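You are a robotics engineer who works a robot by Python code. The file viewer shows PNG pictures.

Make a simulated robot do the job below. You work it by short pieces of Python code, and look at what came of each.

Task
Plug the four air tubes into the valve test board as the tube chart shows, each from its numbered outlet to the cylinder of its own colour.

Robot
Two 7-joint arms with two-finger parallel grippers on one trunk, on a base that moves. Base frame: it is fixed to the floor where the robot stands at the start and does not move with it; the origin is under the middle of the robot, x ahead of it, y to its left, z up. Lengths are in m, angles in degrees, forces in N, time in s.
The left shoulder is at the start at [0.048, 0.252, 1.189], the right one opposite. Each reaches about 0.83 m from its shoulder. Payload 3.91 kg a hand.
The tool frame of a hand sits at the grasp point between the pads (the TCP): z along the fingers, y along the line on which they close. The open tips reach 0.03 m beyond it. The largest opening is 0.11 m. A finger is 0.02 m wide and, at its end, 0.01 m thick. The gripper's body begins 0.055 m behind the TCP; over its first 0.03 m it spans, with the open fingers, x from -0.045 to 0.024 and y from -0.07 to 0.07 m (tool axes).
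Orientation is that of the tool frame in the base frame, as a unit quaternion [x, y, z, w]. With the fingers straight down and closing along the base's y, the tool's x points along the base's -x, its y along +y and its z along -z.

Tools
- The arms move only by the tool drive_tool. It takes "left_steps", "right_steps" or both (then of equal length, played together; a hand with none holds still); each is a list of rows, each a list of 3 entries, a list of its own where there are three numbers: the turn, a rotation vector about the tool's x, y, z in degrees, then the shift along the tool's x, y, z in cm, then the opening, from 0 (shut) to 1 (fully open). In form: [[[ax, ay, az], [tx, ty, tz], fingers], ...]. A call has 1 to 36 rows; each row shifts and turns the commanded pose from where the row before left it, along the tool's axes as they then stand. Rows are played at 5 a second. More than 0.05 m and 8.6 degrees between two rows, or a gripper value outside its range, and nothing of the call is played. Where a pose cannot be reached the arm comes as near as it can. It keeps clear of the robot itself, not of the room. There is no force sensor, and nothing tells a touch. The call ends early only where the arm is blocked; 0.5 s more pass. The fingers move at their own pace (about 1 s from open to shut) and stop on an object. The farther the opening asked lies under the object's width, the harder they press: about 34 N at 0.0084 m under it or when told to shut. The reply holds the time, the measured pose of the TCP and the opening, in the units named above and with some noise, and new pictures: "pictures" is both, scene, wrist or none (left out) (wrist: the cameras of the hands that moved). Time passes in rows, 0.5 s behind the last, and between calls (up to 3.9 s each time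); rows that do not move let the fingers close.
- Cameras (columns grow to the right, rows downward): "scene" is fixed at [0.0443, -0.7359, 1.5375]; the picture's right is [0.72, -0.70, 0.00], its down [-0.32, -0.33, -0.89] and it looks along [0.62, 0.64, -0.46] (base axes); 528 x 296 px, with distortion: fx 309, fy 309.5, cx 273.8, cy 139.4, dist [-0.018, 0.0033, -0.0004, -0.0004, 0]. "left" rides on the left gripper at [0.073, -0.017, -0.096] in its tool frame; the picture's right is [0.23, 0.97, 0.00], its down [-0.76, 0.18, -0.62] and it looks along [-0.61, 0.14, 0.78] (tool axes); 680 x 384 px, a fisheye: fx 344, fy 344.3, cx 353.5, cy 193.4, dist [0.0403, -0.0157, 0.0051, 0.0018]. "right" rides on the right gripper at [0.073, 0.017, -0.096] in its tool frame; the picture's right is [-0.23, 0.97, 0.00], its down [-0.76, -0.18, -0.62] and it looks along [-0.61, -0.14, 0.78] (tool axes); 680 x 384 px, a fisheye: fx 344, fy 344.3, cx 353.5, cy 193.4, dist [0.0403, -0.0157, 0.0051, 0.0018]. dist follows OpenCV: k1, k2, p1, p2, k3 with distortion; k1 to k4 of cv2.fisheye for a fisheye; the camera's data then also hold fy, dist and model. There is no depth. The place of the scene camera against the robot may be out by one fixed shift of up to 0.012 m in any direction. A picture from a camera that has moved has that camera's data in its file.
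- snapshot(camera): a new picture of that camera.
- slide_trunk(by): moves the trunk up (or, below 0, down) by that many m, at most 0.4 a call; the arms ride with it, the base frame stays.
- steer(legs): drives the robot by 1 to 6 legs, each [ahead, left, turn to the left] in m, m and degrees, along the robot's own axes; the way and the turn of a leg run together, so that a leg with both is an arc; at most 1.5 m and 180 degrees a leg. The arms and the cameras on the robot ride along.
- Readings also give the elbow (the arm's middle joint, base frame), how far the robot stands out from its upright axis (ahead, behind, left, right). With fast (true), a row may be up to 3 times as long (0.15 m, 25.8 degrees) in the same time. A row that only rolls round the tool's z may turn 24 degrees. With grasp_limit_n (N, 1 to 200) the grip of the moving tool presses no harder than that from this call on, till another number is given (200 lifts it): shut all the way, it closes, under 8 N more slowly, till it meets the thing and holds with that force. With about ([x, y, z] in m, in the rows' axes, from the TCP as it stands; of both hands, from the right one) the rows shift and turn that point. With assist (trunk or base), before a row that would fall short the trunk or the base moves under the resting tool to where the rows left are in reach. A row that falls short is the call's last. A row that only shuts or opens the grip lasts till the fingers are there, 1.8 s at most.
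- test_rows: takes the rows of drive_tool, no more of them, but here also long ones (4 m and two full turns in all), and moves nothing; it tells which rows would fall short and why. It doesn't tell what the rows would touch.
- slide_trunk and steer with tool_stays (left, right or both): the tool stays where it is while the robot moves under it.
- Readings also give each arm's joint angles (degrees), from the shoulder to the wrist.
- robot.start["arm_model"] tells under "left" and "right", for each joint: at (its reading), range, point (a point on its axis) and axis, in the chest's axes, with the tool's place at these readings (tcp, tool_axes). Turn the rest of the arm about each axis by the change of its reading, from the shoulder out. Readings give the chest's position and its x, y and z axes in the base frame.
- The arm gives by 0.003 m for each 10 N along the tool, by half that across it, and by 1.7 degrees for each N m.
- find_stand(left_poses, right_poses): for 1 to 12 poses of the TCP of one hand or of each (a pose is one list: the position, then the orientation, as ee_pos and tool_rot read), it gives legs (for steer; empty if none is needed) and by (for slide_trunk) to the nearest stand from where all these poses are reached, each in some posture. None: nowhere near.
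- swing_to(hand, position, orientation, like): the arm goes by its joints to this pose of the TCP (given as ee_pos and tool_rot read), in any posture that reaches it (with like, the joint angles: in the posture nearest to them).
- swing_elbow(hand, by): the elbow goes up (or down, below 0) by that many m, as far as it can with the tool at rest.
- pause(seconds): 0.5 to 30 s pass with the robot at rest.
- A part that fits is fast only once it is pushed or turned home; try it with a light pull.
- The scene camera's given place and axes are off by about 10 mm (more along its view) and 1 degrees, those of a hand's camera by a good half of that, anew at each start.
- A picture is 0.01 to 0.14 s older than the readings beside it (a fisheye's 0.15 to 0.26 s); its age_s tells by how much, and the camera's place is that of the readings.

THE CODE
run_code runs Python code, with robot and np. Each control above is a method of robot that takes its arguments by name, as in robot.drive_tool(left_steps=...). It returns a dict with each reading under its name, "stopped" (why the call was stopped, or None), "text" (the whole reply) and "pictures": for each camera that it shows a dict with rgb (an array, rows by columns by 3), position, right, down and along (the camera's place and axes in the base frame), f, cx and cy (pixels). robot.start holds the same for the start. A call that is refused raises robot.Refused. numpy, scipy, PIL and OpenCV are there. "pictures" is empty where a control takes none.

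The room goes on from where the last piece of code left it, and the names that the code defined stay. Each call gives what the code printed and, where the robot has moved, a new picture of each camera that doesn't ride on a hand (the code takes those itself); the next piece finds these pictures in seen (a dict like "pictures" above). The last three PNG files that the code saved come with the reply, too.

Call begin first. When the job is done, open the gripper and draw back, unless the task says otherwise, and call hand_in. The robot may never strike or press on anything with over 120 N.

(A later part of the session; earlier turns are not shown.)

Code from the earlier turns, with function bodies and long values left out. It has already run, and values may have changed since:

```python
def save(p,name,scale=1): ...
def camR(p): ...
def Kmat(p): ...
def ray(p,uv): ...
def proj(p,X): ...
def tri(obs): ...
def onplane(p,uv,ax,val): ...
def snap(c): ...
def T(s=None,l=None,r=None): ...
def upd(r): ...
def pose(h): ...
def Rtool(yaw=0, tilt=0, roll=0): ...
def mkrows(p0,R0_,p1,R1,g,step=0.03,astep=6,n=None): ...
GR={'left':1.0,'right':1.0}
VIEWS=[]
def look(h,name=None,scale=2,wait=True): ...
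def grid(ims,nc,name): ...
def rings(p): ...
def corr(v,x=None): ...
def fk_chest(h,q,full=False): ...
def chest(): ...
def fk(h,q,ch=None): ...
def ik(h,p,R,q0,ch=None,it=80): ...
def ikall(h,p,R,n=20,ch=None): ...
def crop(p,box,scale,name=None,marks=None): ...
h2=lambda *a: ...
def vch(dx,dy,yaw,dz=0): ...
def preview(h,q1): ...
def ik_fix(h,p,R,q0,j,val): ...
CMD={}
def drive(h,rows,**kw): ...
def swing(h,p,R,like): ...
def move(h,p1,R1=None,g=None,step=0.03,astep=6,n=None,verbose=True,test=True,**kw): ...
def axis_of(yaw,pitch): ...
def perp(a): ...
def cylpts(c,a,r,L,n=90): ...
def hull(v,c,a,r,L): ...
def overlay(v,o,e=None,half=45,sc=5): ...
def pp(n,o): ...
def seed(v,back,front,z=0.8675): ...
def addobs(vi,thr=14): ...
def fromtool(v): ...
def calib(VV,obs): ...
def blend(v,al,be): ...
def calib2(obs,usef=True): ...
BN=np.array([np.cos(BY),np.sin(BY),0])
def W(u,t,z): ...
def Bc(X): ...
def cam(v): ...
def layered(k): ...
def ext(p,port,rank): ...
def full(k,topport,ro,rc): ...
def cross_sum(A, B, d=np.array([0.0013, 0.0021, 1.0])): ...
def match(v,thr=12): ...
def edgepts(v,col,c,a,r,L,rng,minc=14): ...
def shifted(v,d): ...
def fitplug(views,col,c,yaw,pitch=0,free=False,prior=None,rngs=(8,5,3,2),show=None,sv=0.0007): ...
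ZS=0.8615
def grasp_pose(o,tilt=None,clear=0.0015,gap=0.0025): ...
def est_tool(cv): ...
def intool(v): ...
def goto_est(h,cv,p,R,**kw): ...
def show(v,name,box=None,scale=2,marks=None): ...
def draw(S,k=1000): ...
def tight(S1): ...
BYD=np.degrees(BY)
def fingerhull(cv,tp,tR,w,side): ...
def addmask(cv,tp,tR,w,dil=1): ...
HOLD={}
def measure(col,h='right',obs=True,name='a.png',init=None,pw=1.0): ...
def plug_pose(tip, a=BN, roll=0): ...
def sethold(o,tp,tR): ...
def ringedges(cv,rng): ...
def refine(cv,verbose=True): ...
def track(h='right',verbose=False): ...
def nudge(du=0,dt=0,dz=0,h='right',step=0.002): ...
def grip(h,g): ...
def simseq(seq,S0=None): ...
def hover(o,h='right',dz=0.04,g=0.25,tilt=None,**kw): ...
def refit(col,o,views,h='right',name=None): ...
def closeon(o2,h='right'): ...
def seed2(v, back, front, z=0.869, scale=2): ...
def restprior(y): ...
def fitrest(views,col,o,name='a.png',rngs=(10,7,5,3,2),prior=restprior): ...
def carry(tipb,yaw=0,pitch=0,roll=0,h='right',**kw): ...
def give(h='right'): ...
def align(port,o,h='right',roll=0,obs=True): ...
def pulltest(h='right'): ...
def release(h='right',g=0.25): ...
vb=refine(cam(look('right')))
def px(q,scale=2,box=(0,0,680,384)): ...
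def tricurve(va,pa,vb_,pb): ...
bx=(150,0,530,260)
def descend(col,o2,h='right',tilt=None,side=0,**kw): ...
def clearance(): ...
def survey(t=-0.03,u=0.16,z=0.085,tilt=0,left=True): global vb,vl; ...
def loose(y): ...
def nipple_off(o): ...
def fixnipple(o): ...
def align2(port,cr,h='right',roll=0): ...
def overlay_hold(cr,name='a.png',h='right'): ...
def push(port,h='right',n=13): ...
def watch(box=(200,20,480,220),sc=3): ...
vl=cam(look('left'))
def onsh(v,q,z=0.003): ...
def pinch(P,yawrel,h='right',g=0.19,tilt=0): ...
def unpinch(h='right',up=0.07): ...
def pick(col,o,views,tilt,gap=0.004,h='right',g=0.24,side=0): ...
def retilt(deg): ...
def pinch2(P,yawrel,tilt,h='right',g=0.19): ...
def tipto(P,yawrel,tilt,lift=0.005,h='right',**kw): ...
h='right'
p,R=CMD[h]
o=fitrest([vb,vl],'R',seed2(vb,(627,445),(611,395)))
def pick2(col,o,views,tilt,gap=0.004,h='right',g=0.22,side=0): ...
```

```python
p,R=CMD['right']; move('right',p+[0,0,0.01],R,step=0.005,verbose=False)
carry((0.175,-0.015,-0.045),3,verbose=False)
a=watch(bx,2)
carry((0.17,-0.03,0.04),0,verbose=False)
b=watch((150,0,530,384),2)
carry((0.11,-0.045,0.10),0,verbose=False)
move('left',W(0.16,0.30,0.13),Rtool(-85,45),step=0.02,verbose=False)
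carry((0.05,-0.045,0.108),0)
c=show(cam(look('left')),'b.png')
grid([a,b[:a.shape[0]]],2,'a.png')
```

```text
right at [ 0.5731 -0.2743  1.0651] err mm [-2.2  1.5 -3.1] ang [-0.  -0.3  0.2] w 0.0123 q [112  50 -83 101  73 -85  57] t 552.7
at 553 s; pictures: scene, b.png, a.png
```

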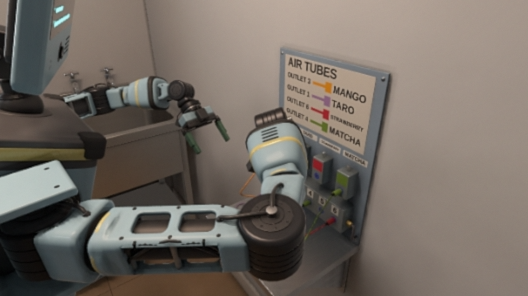

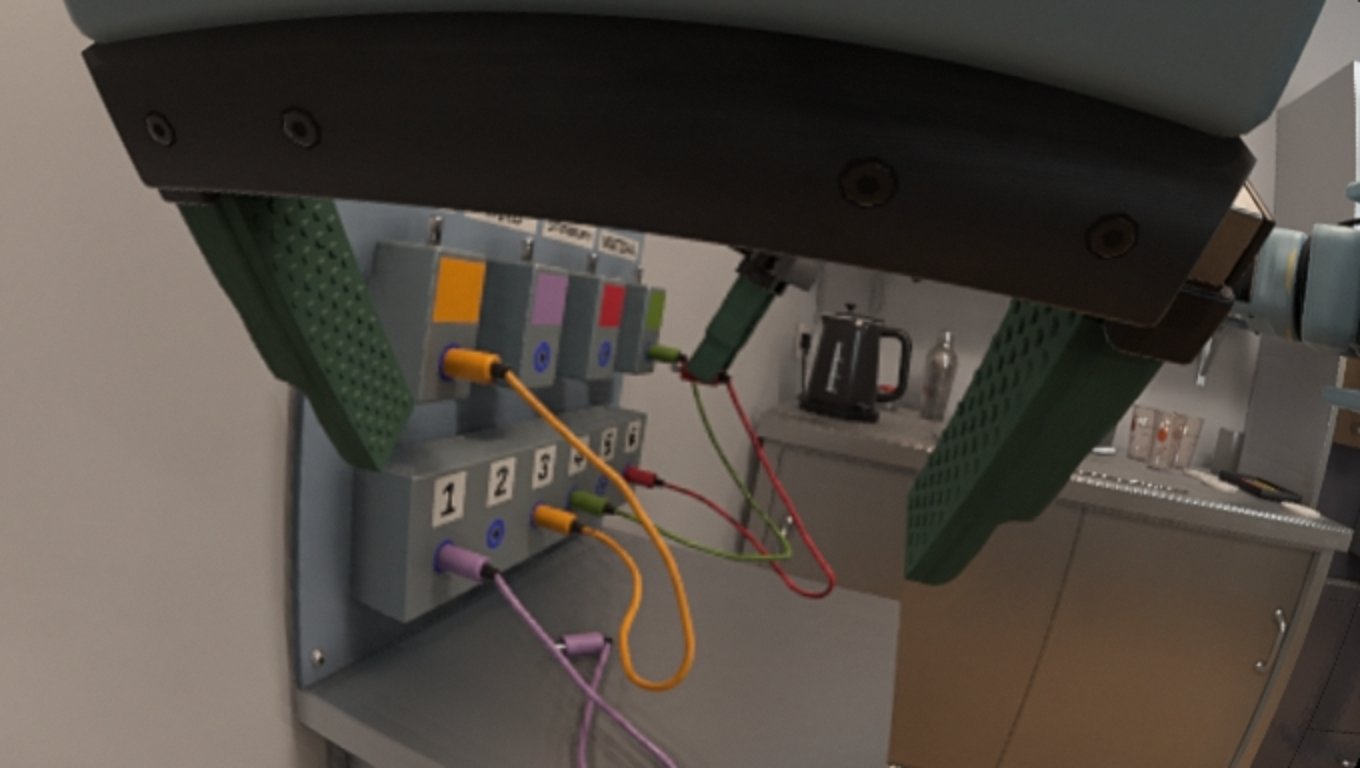

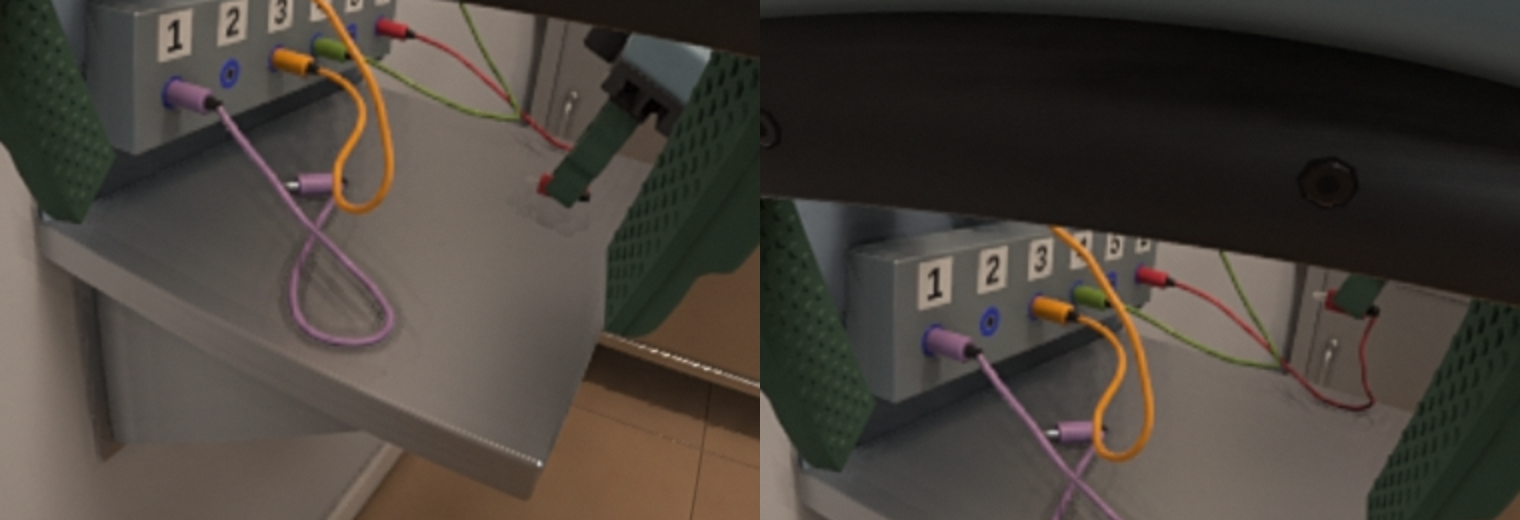

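```python
carry((0.016,-0.045,0.105),0,verbose=False)
move('left',W(0.12,0.17,0.145),Rtool(-82,48),step=0.02)
o=measure('R'); fixnipple(o); print('clearance',clearance()); print(HOLD)
show(cam(look('left')),'b.png')
```

```text
left at [ 0.5633 -0.0585  1.0817] err mm [-0.5 -0.3  0.3] ang [ 0.2 -0.2 -0. ] w 0.1101 q [106  19 -79  81 103 -54 -26] t 556.2
right rings ['cG', 'cO', 'cP', 'cR', 'o1', 'o2', 'o3', 'o4', 'o5', 'o6'] mad 0.25 [ 0.26  0.1  -0.07] [-0.7  2.2 -0.3  0.2]
left rings ['cO', 'cP', 'cR', 'o1', 'o2', 'o5'] mad 0.23 [-0.09  0.19 -0.06] [-1.8 -0.1  0.1  0.2]
in tool c [-1.8 -0.1 28.4] rel tilt 20.5 side -0.4 | tip board mm [ 14.9 -46.8 102.1] yaw -0.0 pitch 2.3 [53, 14] 0.2
nipple off mm -1.72 contrast 26
  tip [ 12.6 -47.1 100.4] in tool [-3.3 -0.4 30.9] clearance 7.0
clearance 6.97242952629358
{'c': array([-0.0033, -0.0004,  0.0309]), 'a': array([-0.9364, -0.0073,  0.351 ]), 'col': 'R'}
at 557 s; pictures: scene, a.png, b.png
```

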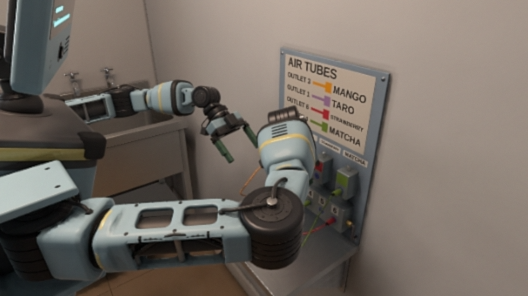

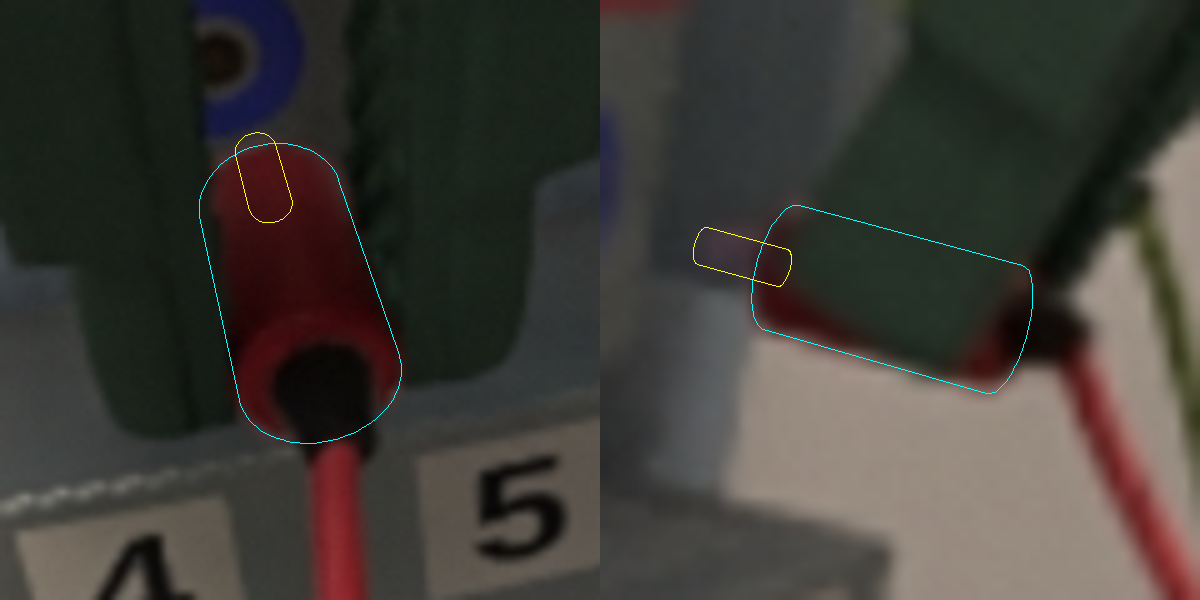

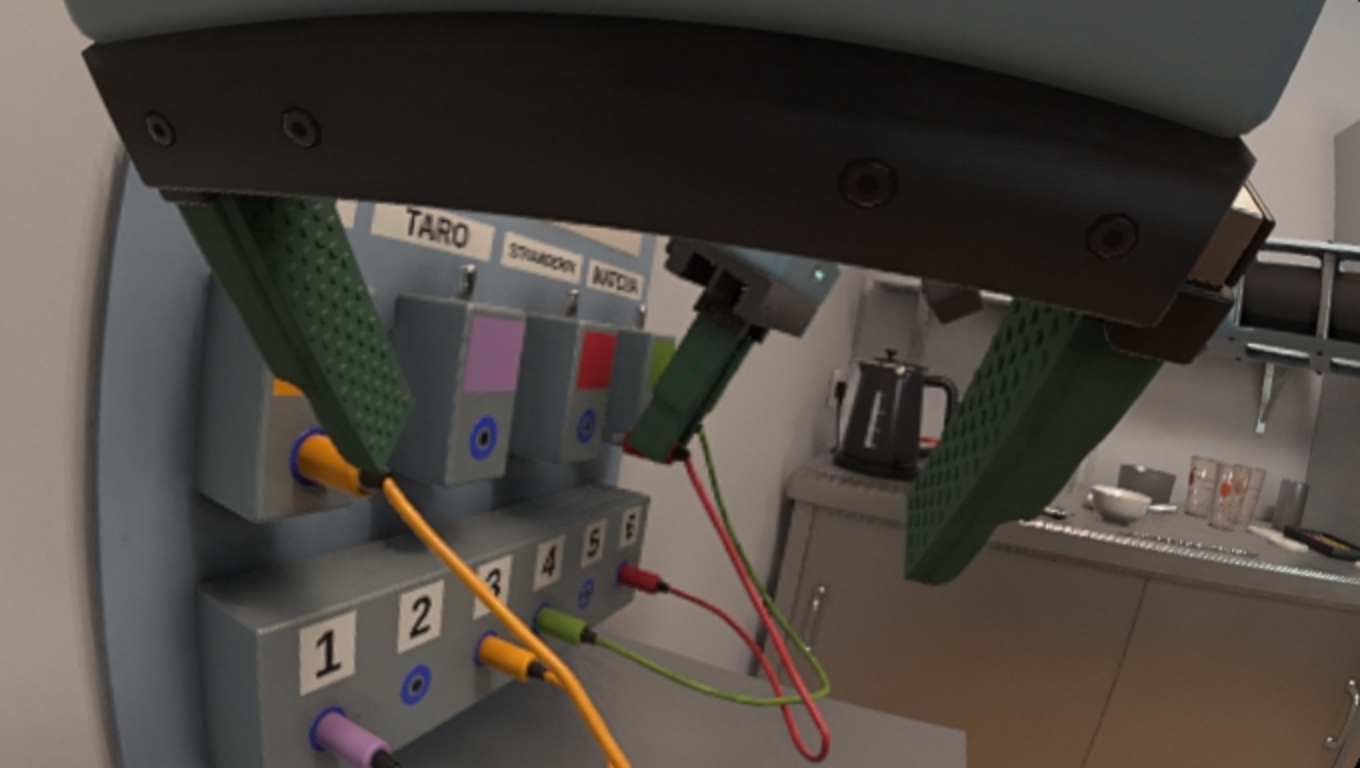

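```python
HOLD['c']=np.array([-0.0018,-0.0001,0.028])
carry((0.045,-0.045,0.105),0,verbose=False)
o=measure('R')
v=o['views'][1]
raw=np.ascontiguousarray(overlay(v,o,None,half=30,sc=10)[::-1,::-1])
c0=HOLD['c'].copy(); fixnipple(o)
q=proj(v,o['c'][None])[0] if 'proj' in globals() else None
print(q)
if q is not None:
    x,y=int(q[0]),int(q[1]); im=v['rgb'][y-30:y+30,x-30:x+30][::-1,::-1]
    from PIL import Image
    Image.fromarray(np.clip(im.astype(float)*1.5,0,255).astype(np.uint8)).resize((720,720),Image.BICUBIC).save('b.png')
```

```text
right rings ['cG', 'cO', 'cP', 'cR', 'o1', 'o2', 'o3', 'o4', 'o5', 'o6'] mad 0.26 [ 0.26  0.13 -0.02] [-0.8  1.6  1.   0.2]
left rings ['cO', 'cP', 'cR', 'o1', 'o2', 'o3', 'o5'] mad 0.25 [-0.1   0.2  -0.08] [-2.   0.   0.3  0.2]
in tool c [-1.8 -0.1 28.4] rel tilt 20.6 side -0.3 | tip board mm [ 44.5 -45.7 102.5] yaw 0.1 pitch -0.3 [52, 16] 0.17
nipple off mm -0.28 contrast 91
  tip [ 44.2 -45.7 102.2] in tool [-2.1 -0.2 28.8] clearance 5.1
[327.7991 154.7733]
at 559 s; pictures: scene, a.png, b.png
```

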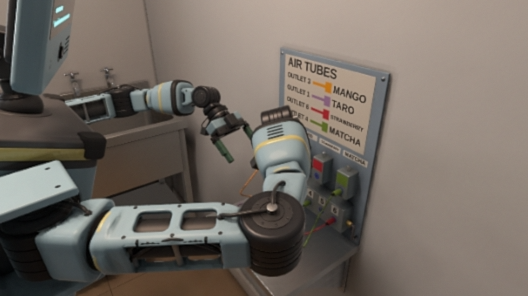

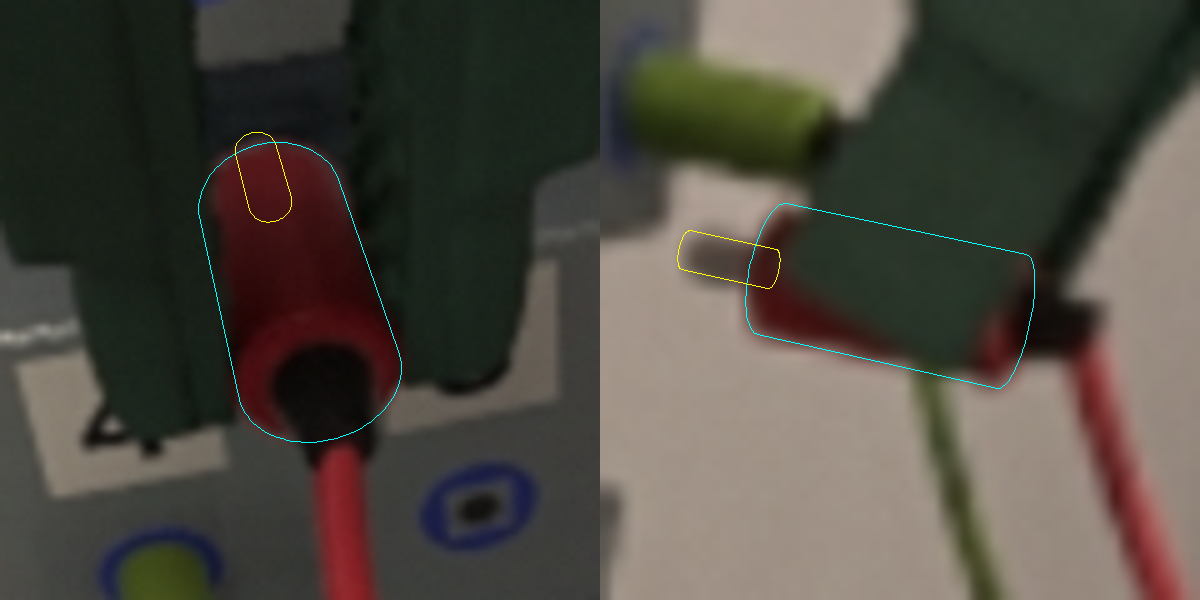

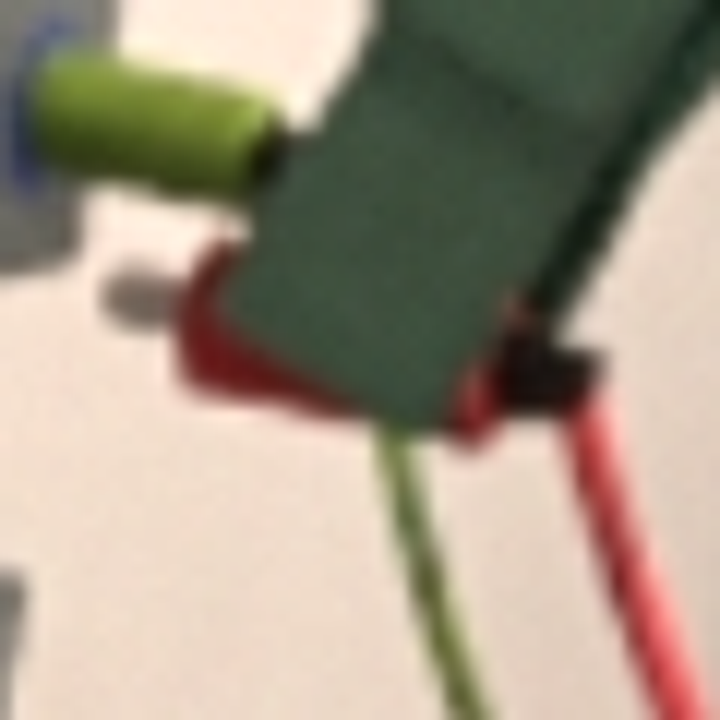

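```python
retilt(21.5)
carry((0.014,-0.045,0.106),0,verbose=False)
cr,b=track()
cr=align2('cR',cr); overlay_hold(cr)
```

```text
tip cam [ 13.7 -45.4 104.3] cmd [ 14. -45. 106.] meas-cmd [ 1.1  0.9 -2.1] pitch -0.3 w 0.0123
tip cam [  4.9 -45.6 105.4] cmd [  5.3 -44.6 106.7] meas-cmd [ 0.2 -0.8 -0.8] pitch 0.1 w 0.0123
tip cam [  1.9 -44.7 103.9] cmd [  2.5 -44.  106.2] meas-cmd [ 0.3 -0.8 -3.1] pitch 0.0 w 0.0123
tip cam [  2.  -44.7 105.1] cmd [  2.4 -44.2 107. ] meas-cmd [-0.6  0.8 -1.9] pitch 0.0 w 0.0123
at 564 s; pictures: scene, a.png
```

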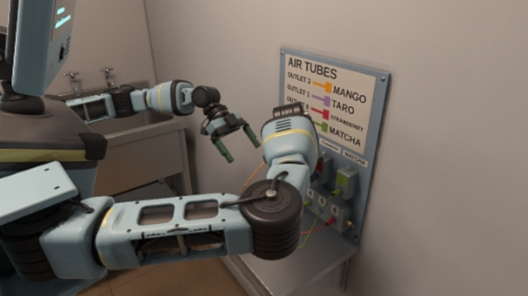

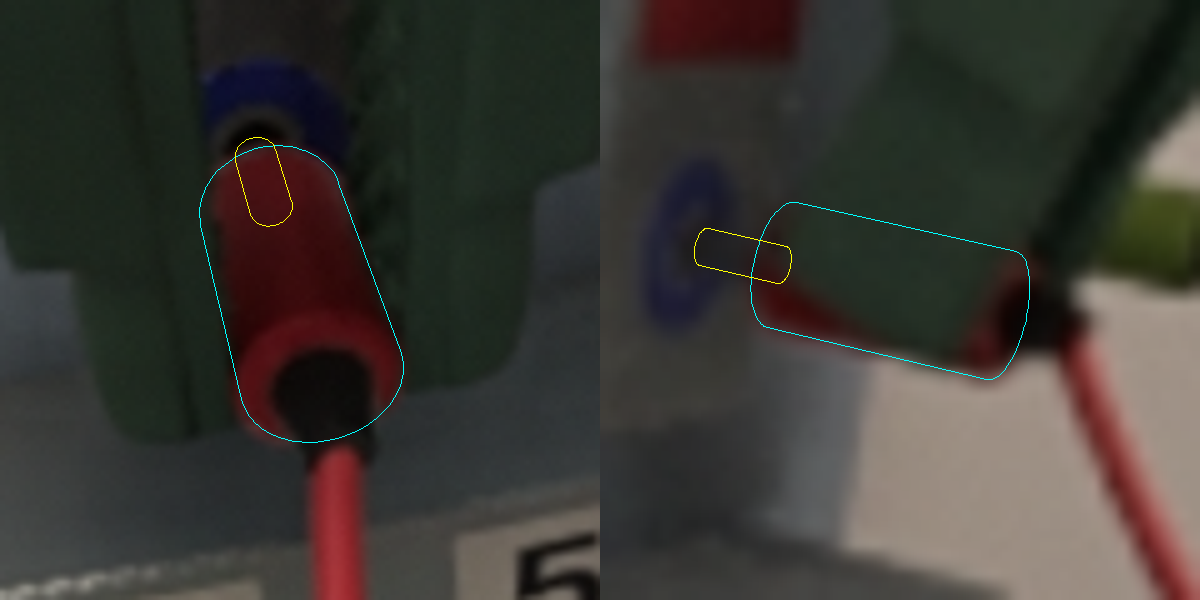

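```python
ok,cr=push('cR'); print(ok); overlay_hold(cr)
```

```text
tip cam [ -0.1 -43.8 105. ] cmd [  0.4 -44.2 107. ] meas-cmd [ 0.5 -0.4 -2.7] pitch 0.1 w 0.0123
tip cam [ -2.  -45.2 104.9] cmd [ -1.6 -44.2 107. ] meas-cmd [-1.2 -0.  -3.5] pitch -0.2 w 0.0123
tip cam [ -3.2 -45.2 104.9] cmd [ -3.6 -44.2 107. ] meas-cmd [ 1.  -1.6 -3.5] pitch -0.3 w 0.0123
tip cam [ -4.2 -45.2 104.9] cmd [ -5.6 -44.2 107. ] meas-cmd [ 2.2 -1.1 -2.5] pitch -0.4 w 0.0123
tip cam [ -5.3 -45.2 104.9] cmd [ -7.6 -44.2 107. ] meas-cmd [ 2.8  0.2 -2.9] pitch -0.6 w 0.0123
tip cam [ -6.  -45.2 104.9] cmd [ -9.6 -44.2 107. ] meas-cmd [ 4.8 -0.3 -2.7] pitch -0.8 w 0.0123
tip cam [ -9.6 -45.2 104.8] cmd [-11.6 -44.2 107. ] meas-cmd [ 3.3 -1.2 -2.6] pitch -0.6 w 0.0123
tip cam [-10.3 -45.2 104.8] cmd [-13.6 -44.2 107. ] meas-cmd [ 4.3 -0.1 -3. ] pitch -0.7 w 0.0123
tip cam [-10.3 -45.2 104.8] cmd [-15.6 -44.2 107. ] meas-cmd [ 6.2 -0.2 -3. ] pitch -0.8 w 0.0123
True
at 574 s; pictures: scene, a.png
```

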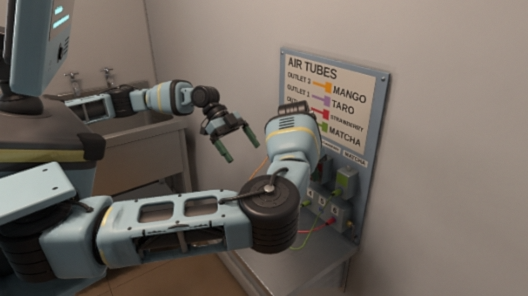

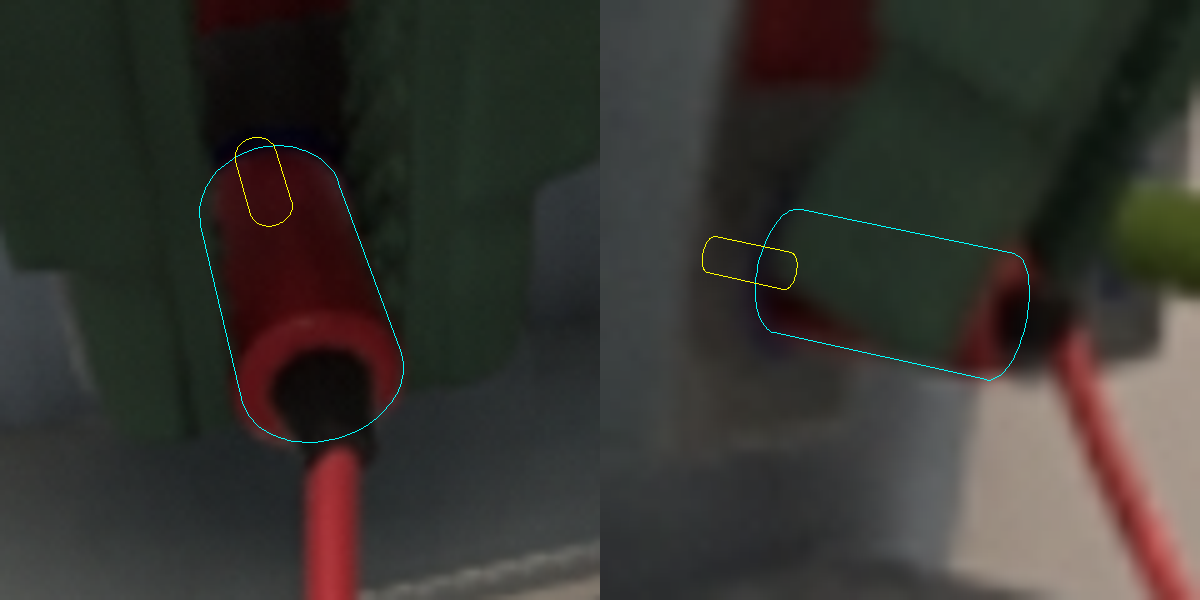

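```python
okp=pulltest(); print(okp)
assert okp
release()
p,R=CMD['right']
move('left',W(0.16,0.30,0.14),Rtool(-80,42),step=0.02,verbose=False)
move('right',W(0.16,-0.03,0.16),R,step=0.015,verbose=False)
move('left',W(0.20,0.30,0.08),Rtool(-78,30),step=0.02,verbose=False)
move('right',W(0.19,0.07,0.13),Rtool(BYD,-5),verbose=False)
survey(t=0.09,u=0.19,z=0.10,tilt=-5,left=False); show(vl,'a.png',bx,3)
```

```text
tip cam [-10.3 -45.2 104.9] cmd [-10.  -44.2 107. ] meas-cmd [ 0.5 -0.2 -2.9] pitch -0.1 w 0.0123
tip cam [-10.3 -45.3 104.9] cmd [ -7.4 -44.2 107. ] meas-cmd [-2.  -0.5 -2.3] pitch 0.4 w 0.0123
moved under pull mm 0.09 give -2.0
True
at 589 s; pictures: scene, b.png, a.png
```

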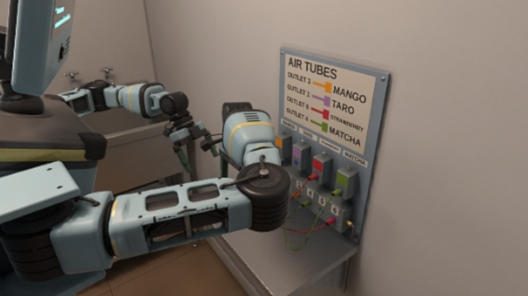

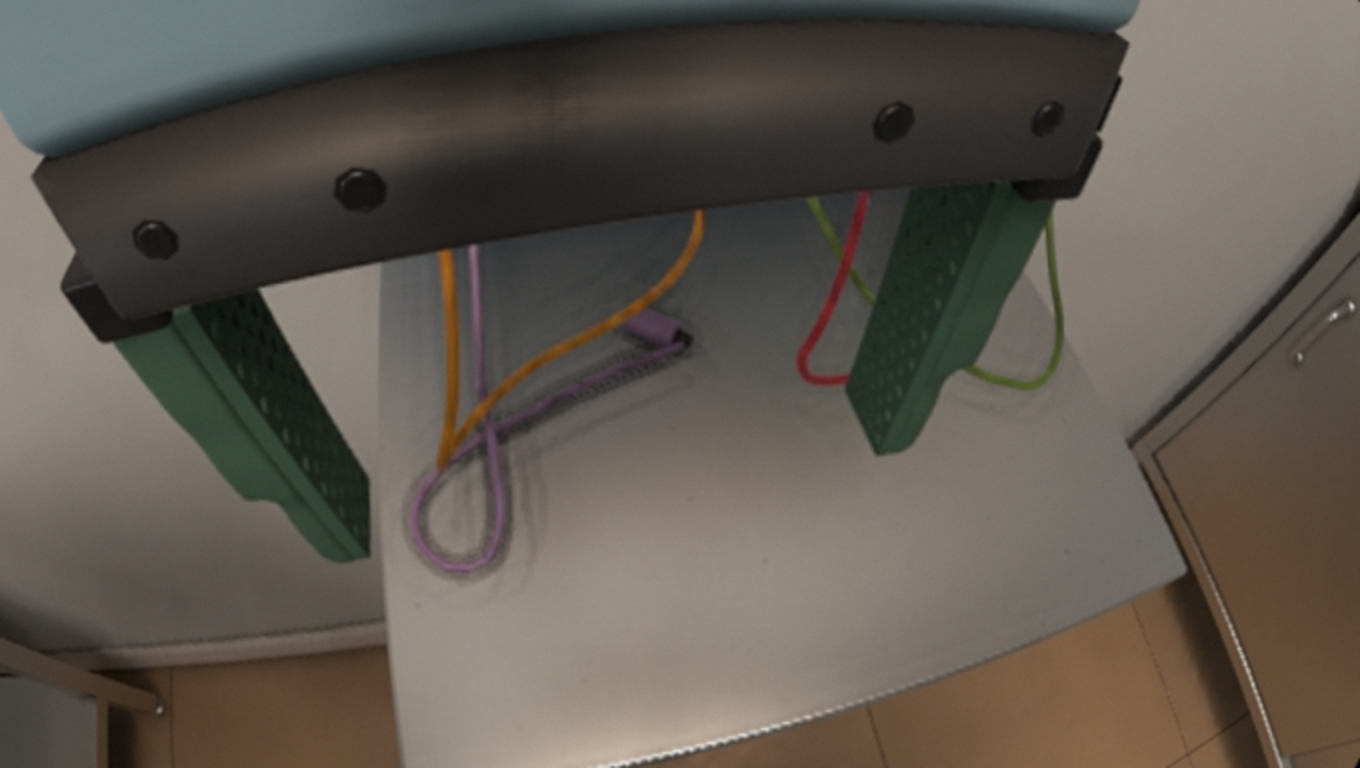

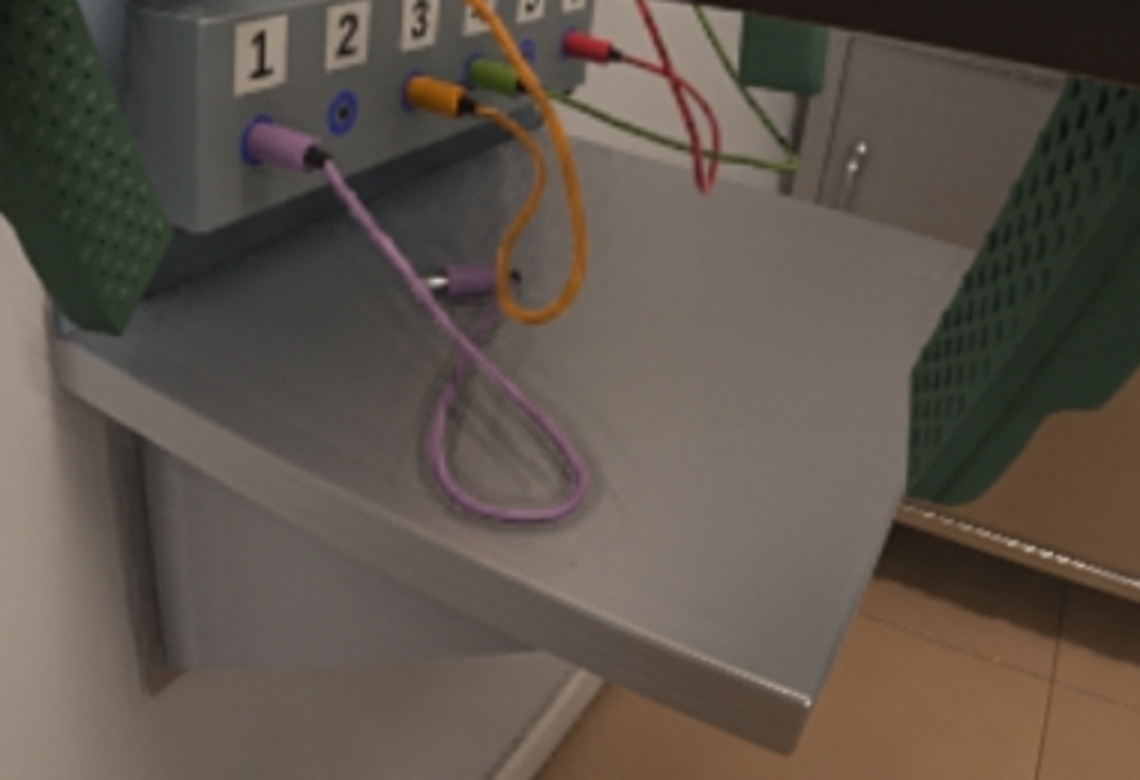

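```python
for q in [(630,320),(688,340),(640,362),(580,388),(540,407),(500,430),(440,475),(415,520),(455,570),(495,540)]: print('P',q,onsh(vb,q))
print(tricurve(vb,[px(q) for q in [(697,240),(660,288),(610,325),(550,355),(500,390),(465,430),(443,465)]],vl,[px(q,3,bx) for q in [(480,108),(520,130),(542,175),(522,225),(503,268),(507,303),(533,321),(560,313)]]))
print(tricurve(vb,[px(q) for q in [(855,230),(835,290),(803,355),(820,380)]],vl,[px(q,3,bx) for q in [(645,5),(675,80),(695,150),(706,190)]]))
def corner_pose(P,z,yawrel,tilt):
    R=Rtool(BYD+yawrel,tilt); c=R@np.array([0.01,0,0.03]); p=W(P[0],P[1],0); p[2]=ZS+z
    return p-c,R
grip('right',0.0)
move('right',*corner_pose((0.20,0.035),0.12,25,30),verbose=False)
move('right',*corner_pose((0.18,0.035),0.04,25,45),step=0.015)
show(cam(look('left')),'a.png'); show(cam(look('right')),'b.png')
```

```text
P (630, 320) [ 0.0436  0.0586 -0.0719]
P (688, 340) [ 0.0619  0.0329 -0.0719]
P (640, 362) [ 0.0701  0.0591 -0.0719]
P (580, 388) [ 0.0789  0.0902 -0.0719]
P (540, 407) [ 0.0854  0.1103 -0.0719]
P (500, 430) [ 0.094   0.1303 -0.0719]
P (440, 475) [ 0.1117  0.16   -0.0719]
P (415, 520) [ 0.1315  0.1729 -0.0719]
P (455, 570) [ 0.1573  0.1573 -0.0719]
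P (495, 540) [ 0.1469  0.1387 -0.0719]
[[ 0.0612  0.0334 -0.0028]
 [ 0.0809  0.0538 -0.0069]
 [ 0.0919  0.0765 -0.011 ]
 [ 0.102   0.1017 -0.0102]
 [ 0.1082  0.123  -0.0185]
 [ 0.1216  0.1383 -0.0212]
 [ 0.1386  0.1464 -0.0143]]
[[ 0.1003 -0.0134  0.033 ]
 [ 0.1145 -0.003   0.0179]
 [ 0.1297  0.0121  0.0022]
 [ 0.1326  0.0026 -0.0131]]
right at [ 0.4752 -0.1897  0.9265] err mm [-0.5  0.4 -3.3] ang [-0.2 -0.1  0.1] w 0.0 q [ 89  57 -91 130  26 -61  69] t 594.3
at 595 s; pictures: scene, a.png, b.png
```

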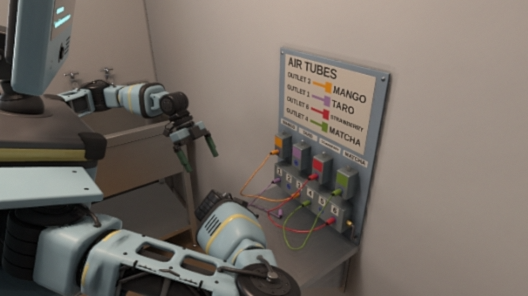

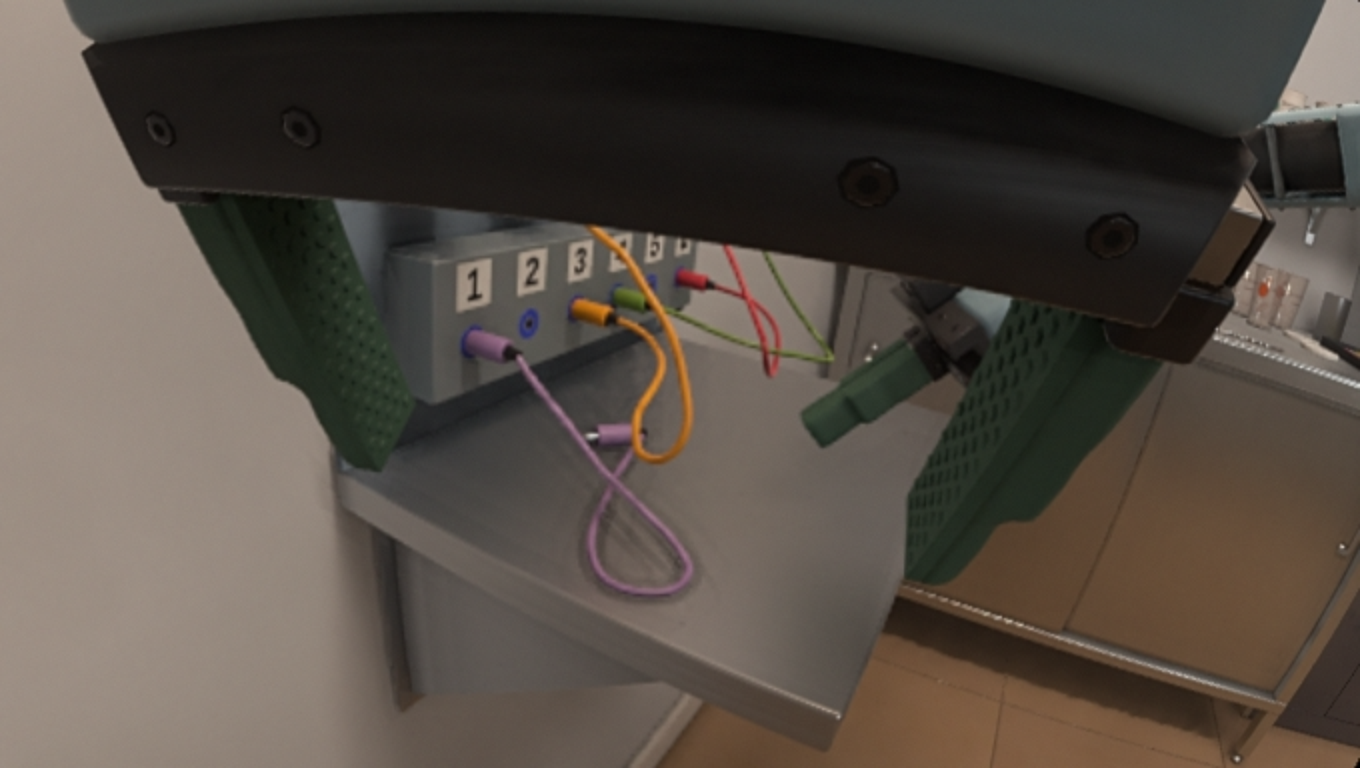

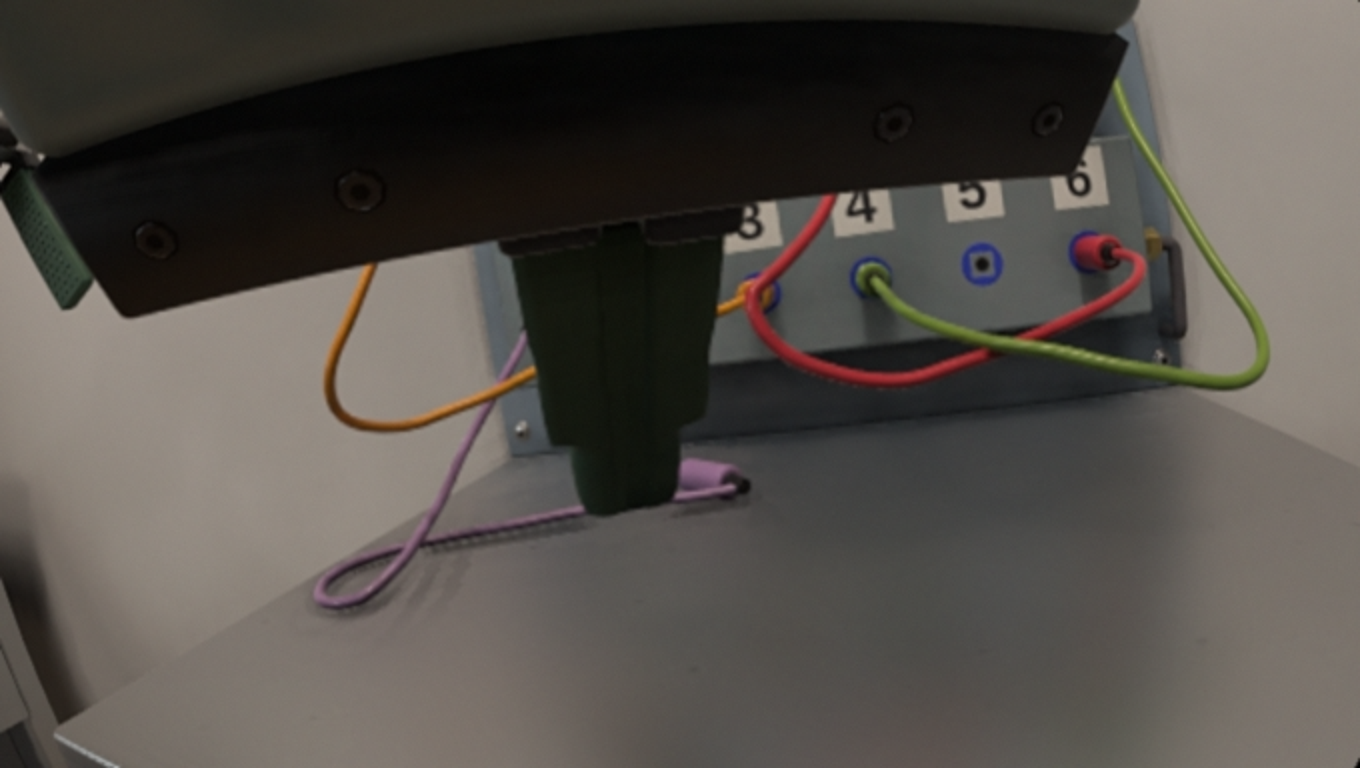

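```python
move('right',*corner_pose((0.17,0.067),0.03,10,45),step=0.015)
move('left',W(0.22,0.31,0.05),Rtool(-92,45),step=0.02)
vl=refine(cam(look('left')),False)
p,R=pose('right'); cp=p+R@[0.073,0.017,-0.096]
print(Bc(cp))
show(vl,'a.png'); print([ (680-q[0])*2 for q in proj(vl,np.array([cp,cp-[0,0,0.0445]]))],[ (384-q[1])*2 for q in proj(vl,np.array([cp,cp-[0,0,0.0445]]))])
```

```text
right at [ 0.488  -0.1547  0.9173] err mm [-0.5  1.1 -2.5] ang [ 0.  -0.2 -0.1] w 0.0 q [ 86  44 -89 126  21 -80  84] t 596.8
left at [0.4793 0.0913 0.9873] err mm [-0.9 -0.9  0.9] ang [-0.2 -0.   0.1] w 0.1101 q [ 96  46 -81 104 108 -54 -44] t 598.1
[ 0.3052  0.0617 -0.0033]
[np.float64(900.0650313324064), np.float64(881.5650894501258)] [np.float64(482.4973170729359), np.float64(561.648118123635)]
at 599 s; pictures: scene, a.png
```

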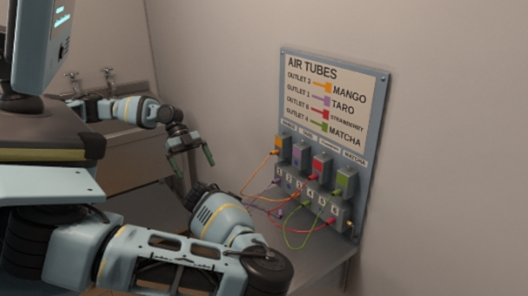

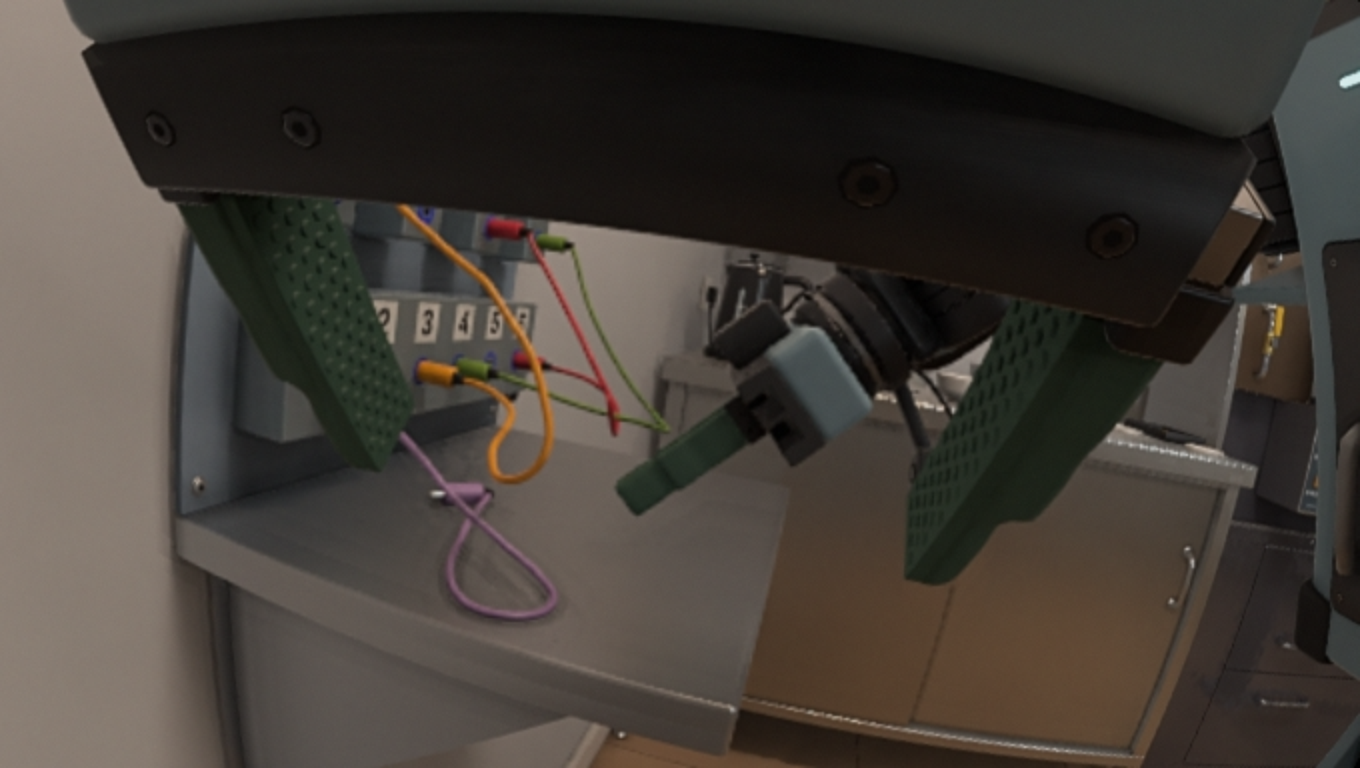

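```python
move('left',W(0.16,0.31,0.05),Rtool(-88,40),step=0.02,verbose=False)
def corner_est(h='right'):
    cv=refine(cam(look(h)),False); tp,tR=est_tool(cv); c=Bc(tp+tR@[0.01,0,0.03]); c[2]=(tp+tR@[0.01,0,0.03])[2]-ZS
    print('corner u,t,height mm',(c*1000).round(1)); return cv
move('right',*corner_pose((0.14,0.072),0.018,10,45),step=0.01,verbose=False)
cv=corner_est()
goto_est('right',cv,*corner_pose((0.10,0.079),0.011,10,45),step=0.008)
cv=corner_est()
show(cv,'b.png'); show(cam(look('left')),'a.png',bx,3)
```

```text
corner u,t,height mm [138.9  72.5  14.1]
right at [ 0.5585 -0.1519  0.9012] err mm [ 0.2  0.2 -3.5] ang [ 0.2 -0.2 -0.2] w 0.0 q [ 88  40 -89 111  24 -70  79] t 602.8
corner u,t,height mm [100.8  78.4  12.6]
at 604 s; pictures: scene, b.png, a.png
```

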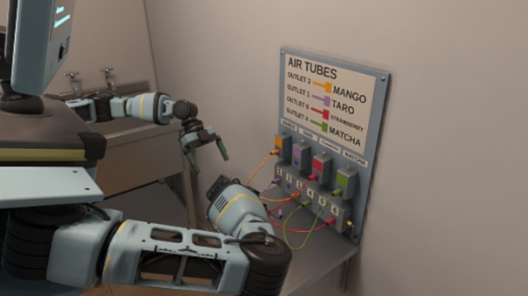

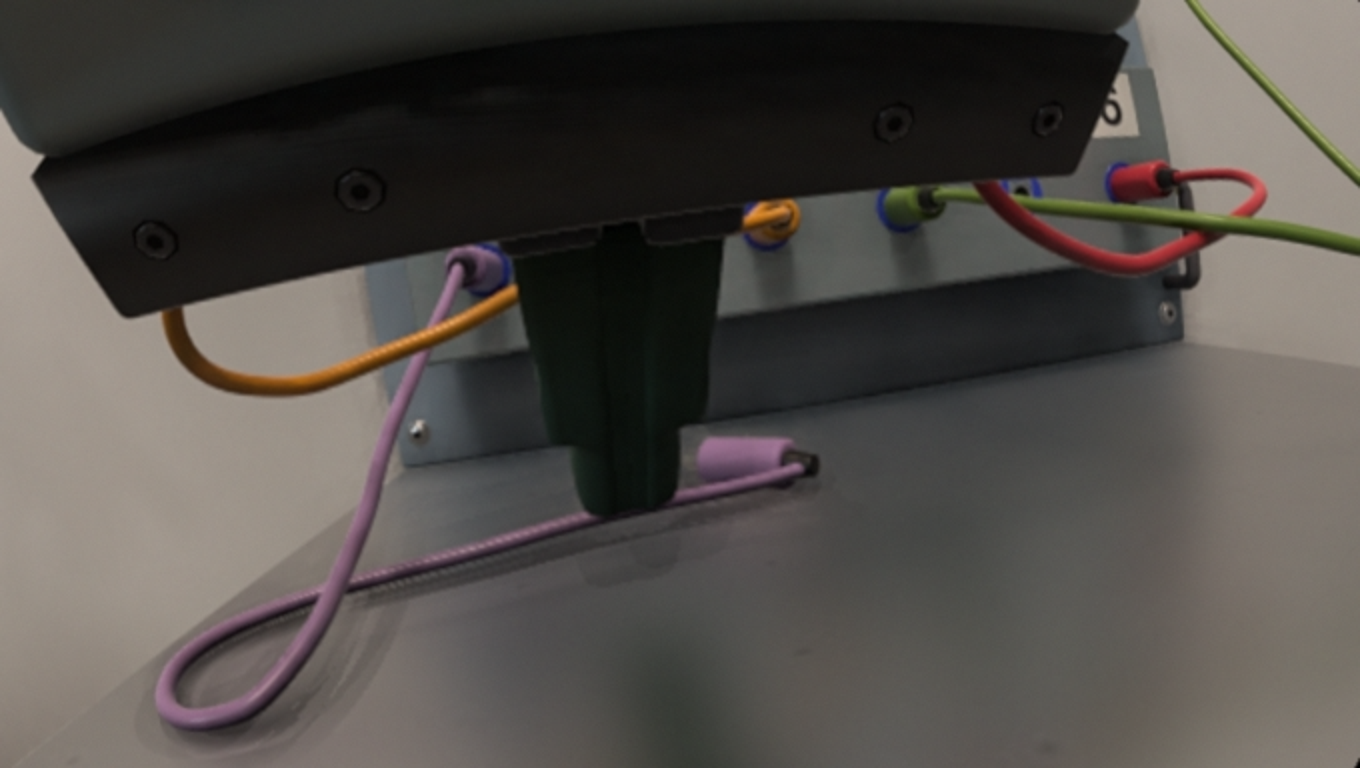

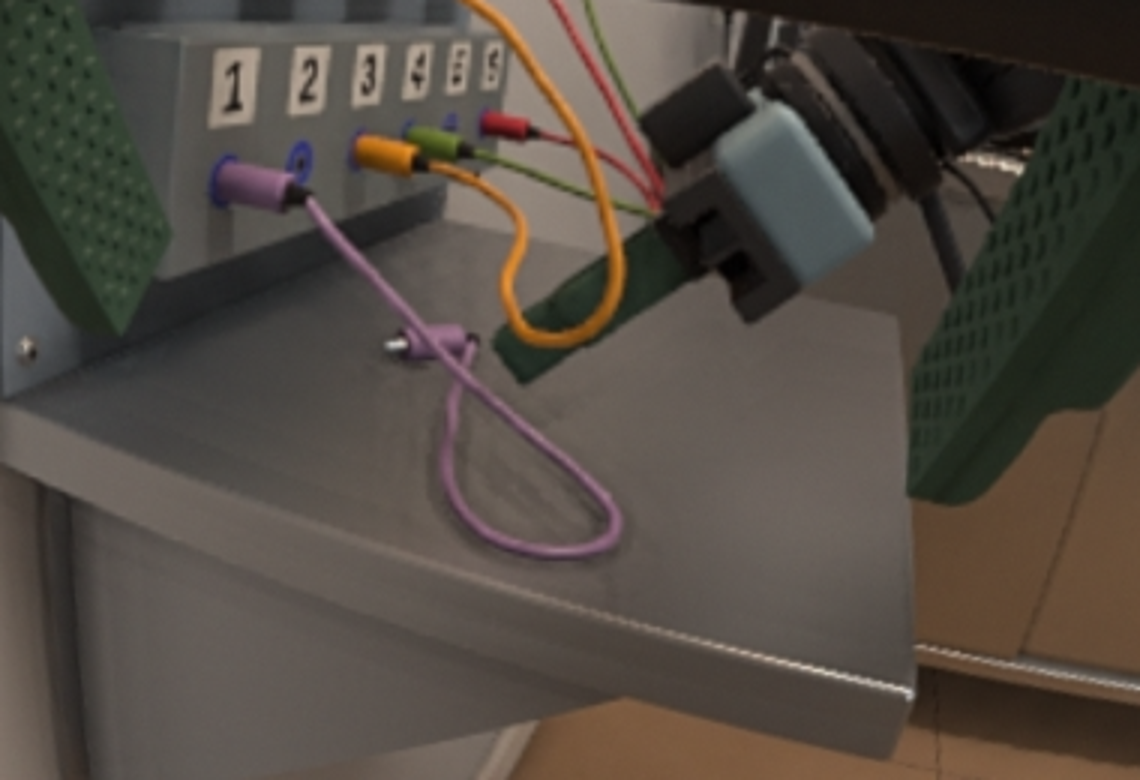

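```python
T=tricurve(cv,[px(q) for q in [(790,472),(740,484),(690,495),(570,521),(500,543),(430,563),(360,582)]],vb,[px(q) for q in [(686,343),(640,362),(580,388),(540,407),(500,430),(440,475)]])
print(T)
vl=refine(cam(look('left',wait=False)),False)
T=tricurve(cv,[px(q) for q in [(790,472),(740,484),(690,495),(570,521),(500,543),(430,563),(360,582)]],vl,[px(q,3,bx) for q in [(472,345),(464,375),(455,405),(450,440),(447,470),(460,505)]])
print(T, Bc(np.array([0.5,0,ZS]))[2])
print(Bc(tri([(cv,px((812,463))),(vb,px((688,340)))])[0]))
```

```text
[[ 0.0666  0.0391 -0.0689]
 [ 0.0704  0.0529 -0.0687]
 [ 0.0742  0.0657 -0.0684]
 [ 0.0831  0.0951 -0.0678]
 [ 0.0876  0.1115 -0.0694]
 [ 0.0939  0.1276 -0.0702]
 [ 0.1024  0.1425 -0.0702]]
[[ 0.0681  0.0395 -0.0685]
 [ 0.0721  0.053  -0.0682]
 [ 0.0759  0.0659 -0.0679]
 [ 0.0842  0.0947 -0.0674]
 [ 0.0894  0.1111 -0.0688]
 [ 0.095   0.1272 -0.0699]
 [ 0.1009  0.1432 -0.0707]] -0.07492599544208689
[ 0.0646  0.0333 -0.0682]
at 604 s; pictures: none, as the robot has not moved
```

```python
p,R=CMD['right']
goto_est('right',cv,*corner_pose((0.068,0.084),0.0125,10,45),step=0.008)
cv=corner_est()
goto_est('right',cv,*corner_pose((0.067,0.084),0.002,10,45),step=0.005)
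cv=corner_est(); a=show(cv,None,(150,60,600,300),2); a2=watch(bx,2)
p,R=CMD['right']
move('right',p+(W(0.04,-0.005,0)-W(0,0,0)),R,step=0.008,verbose=False)
cv=corner_est(); b=show(cv,None,(150,60,600,300),2); b2=watch(bx,2)
grid([a,b],2,'b.png'); grid([a2,b2],2,'a.png')
```

```text
right at [ 0.5921 -0.1496  0.9018] err mm [ 0.4  0.5 -2.8] ang [ 0.  -0.2 -0.2] w 0.0 q [ 89  37 -88 103  27 -67  75] t 605.2
corner u,t,height mm [67.6 83.6 12.3]
right at [ 0.5922 -0.1489  0.8919] err mm [-0.   1.  -2.4] ang [-0.3 -0.2 -0.3] w 0.0 q [ 88  36 -88 102  26 -66  76] t 606.6
corner u,t,height mm [67.6 84.8  1.6]
corner u,t,height mm [107.4  79.8   1.1]
at 610 s; pictures: scene, b.png, a.png
```

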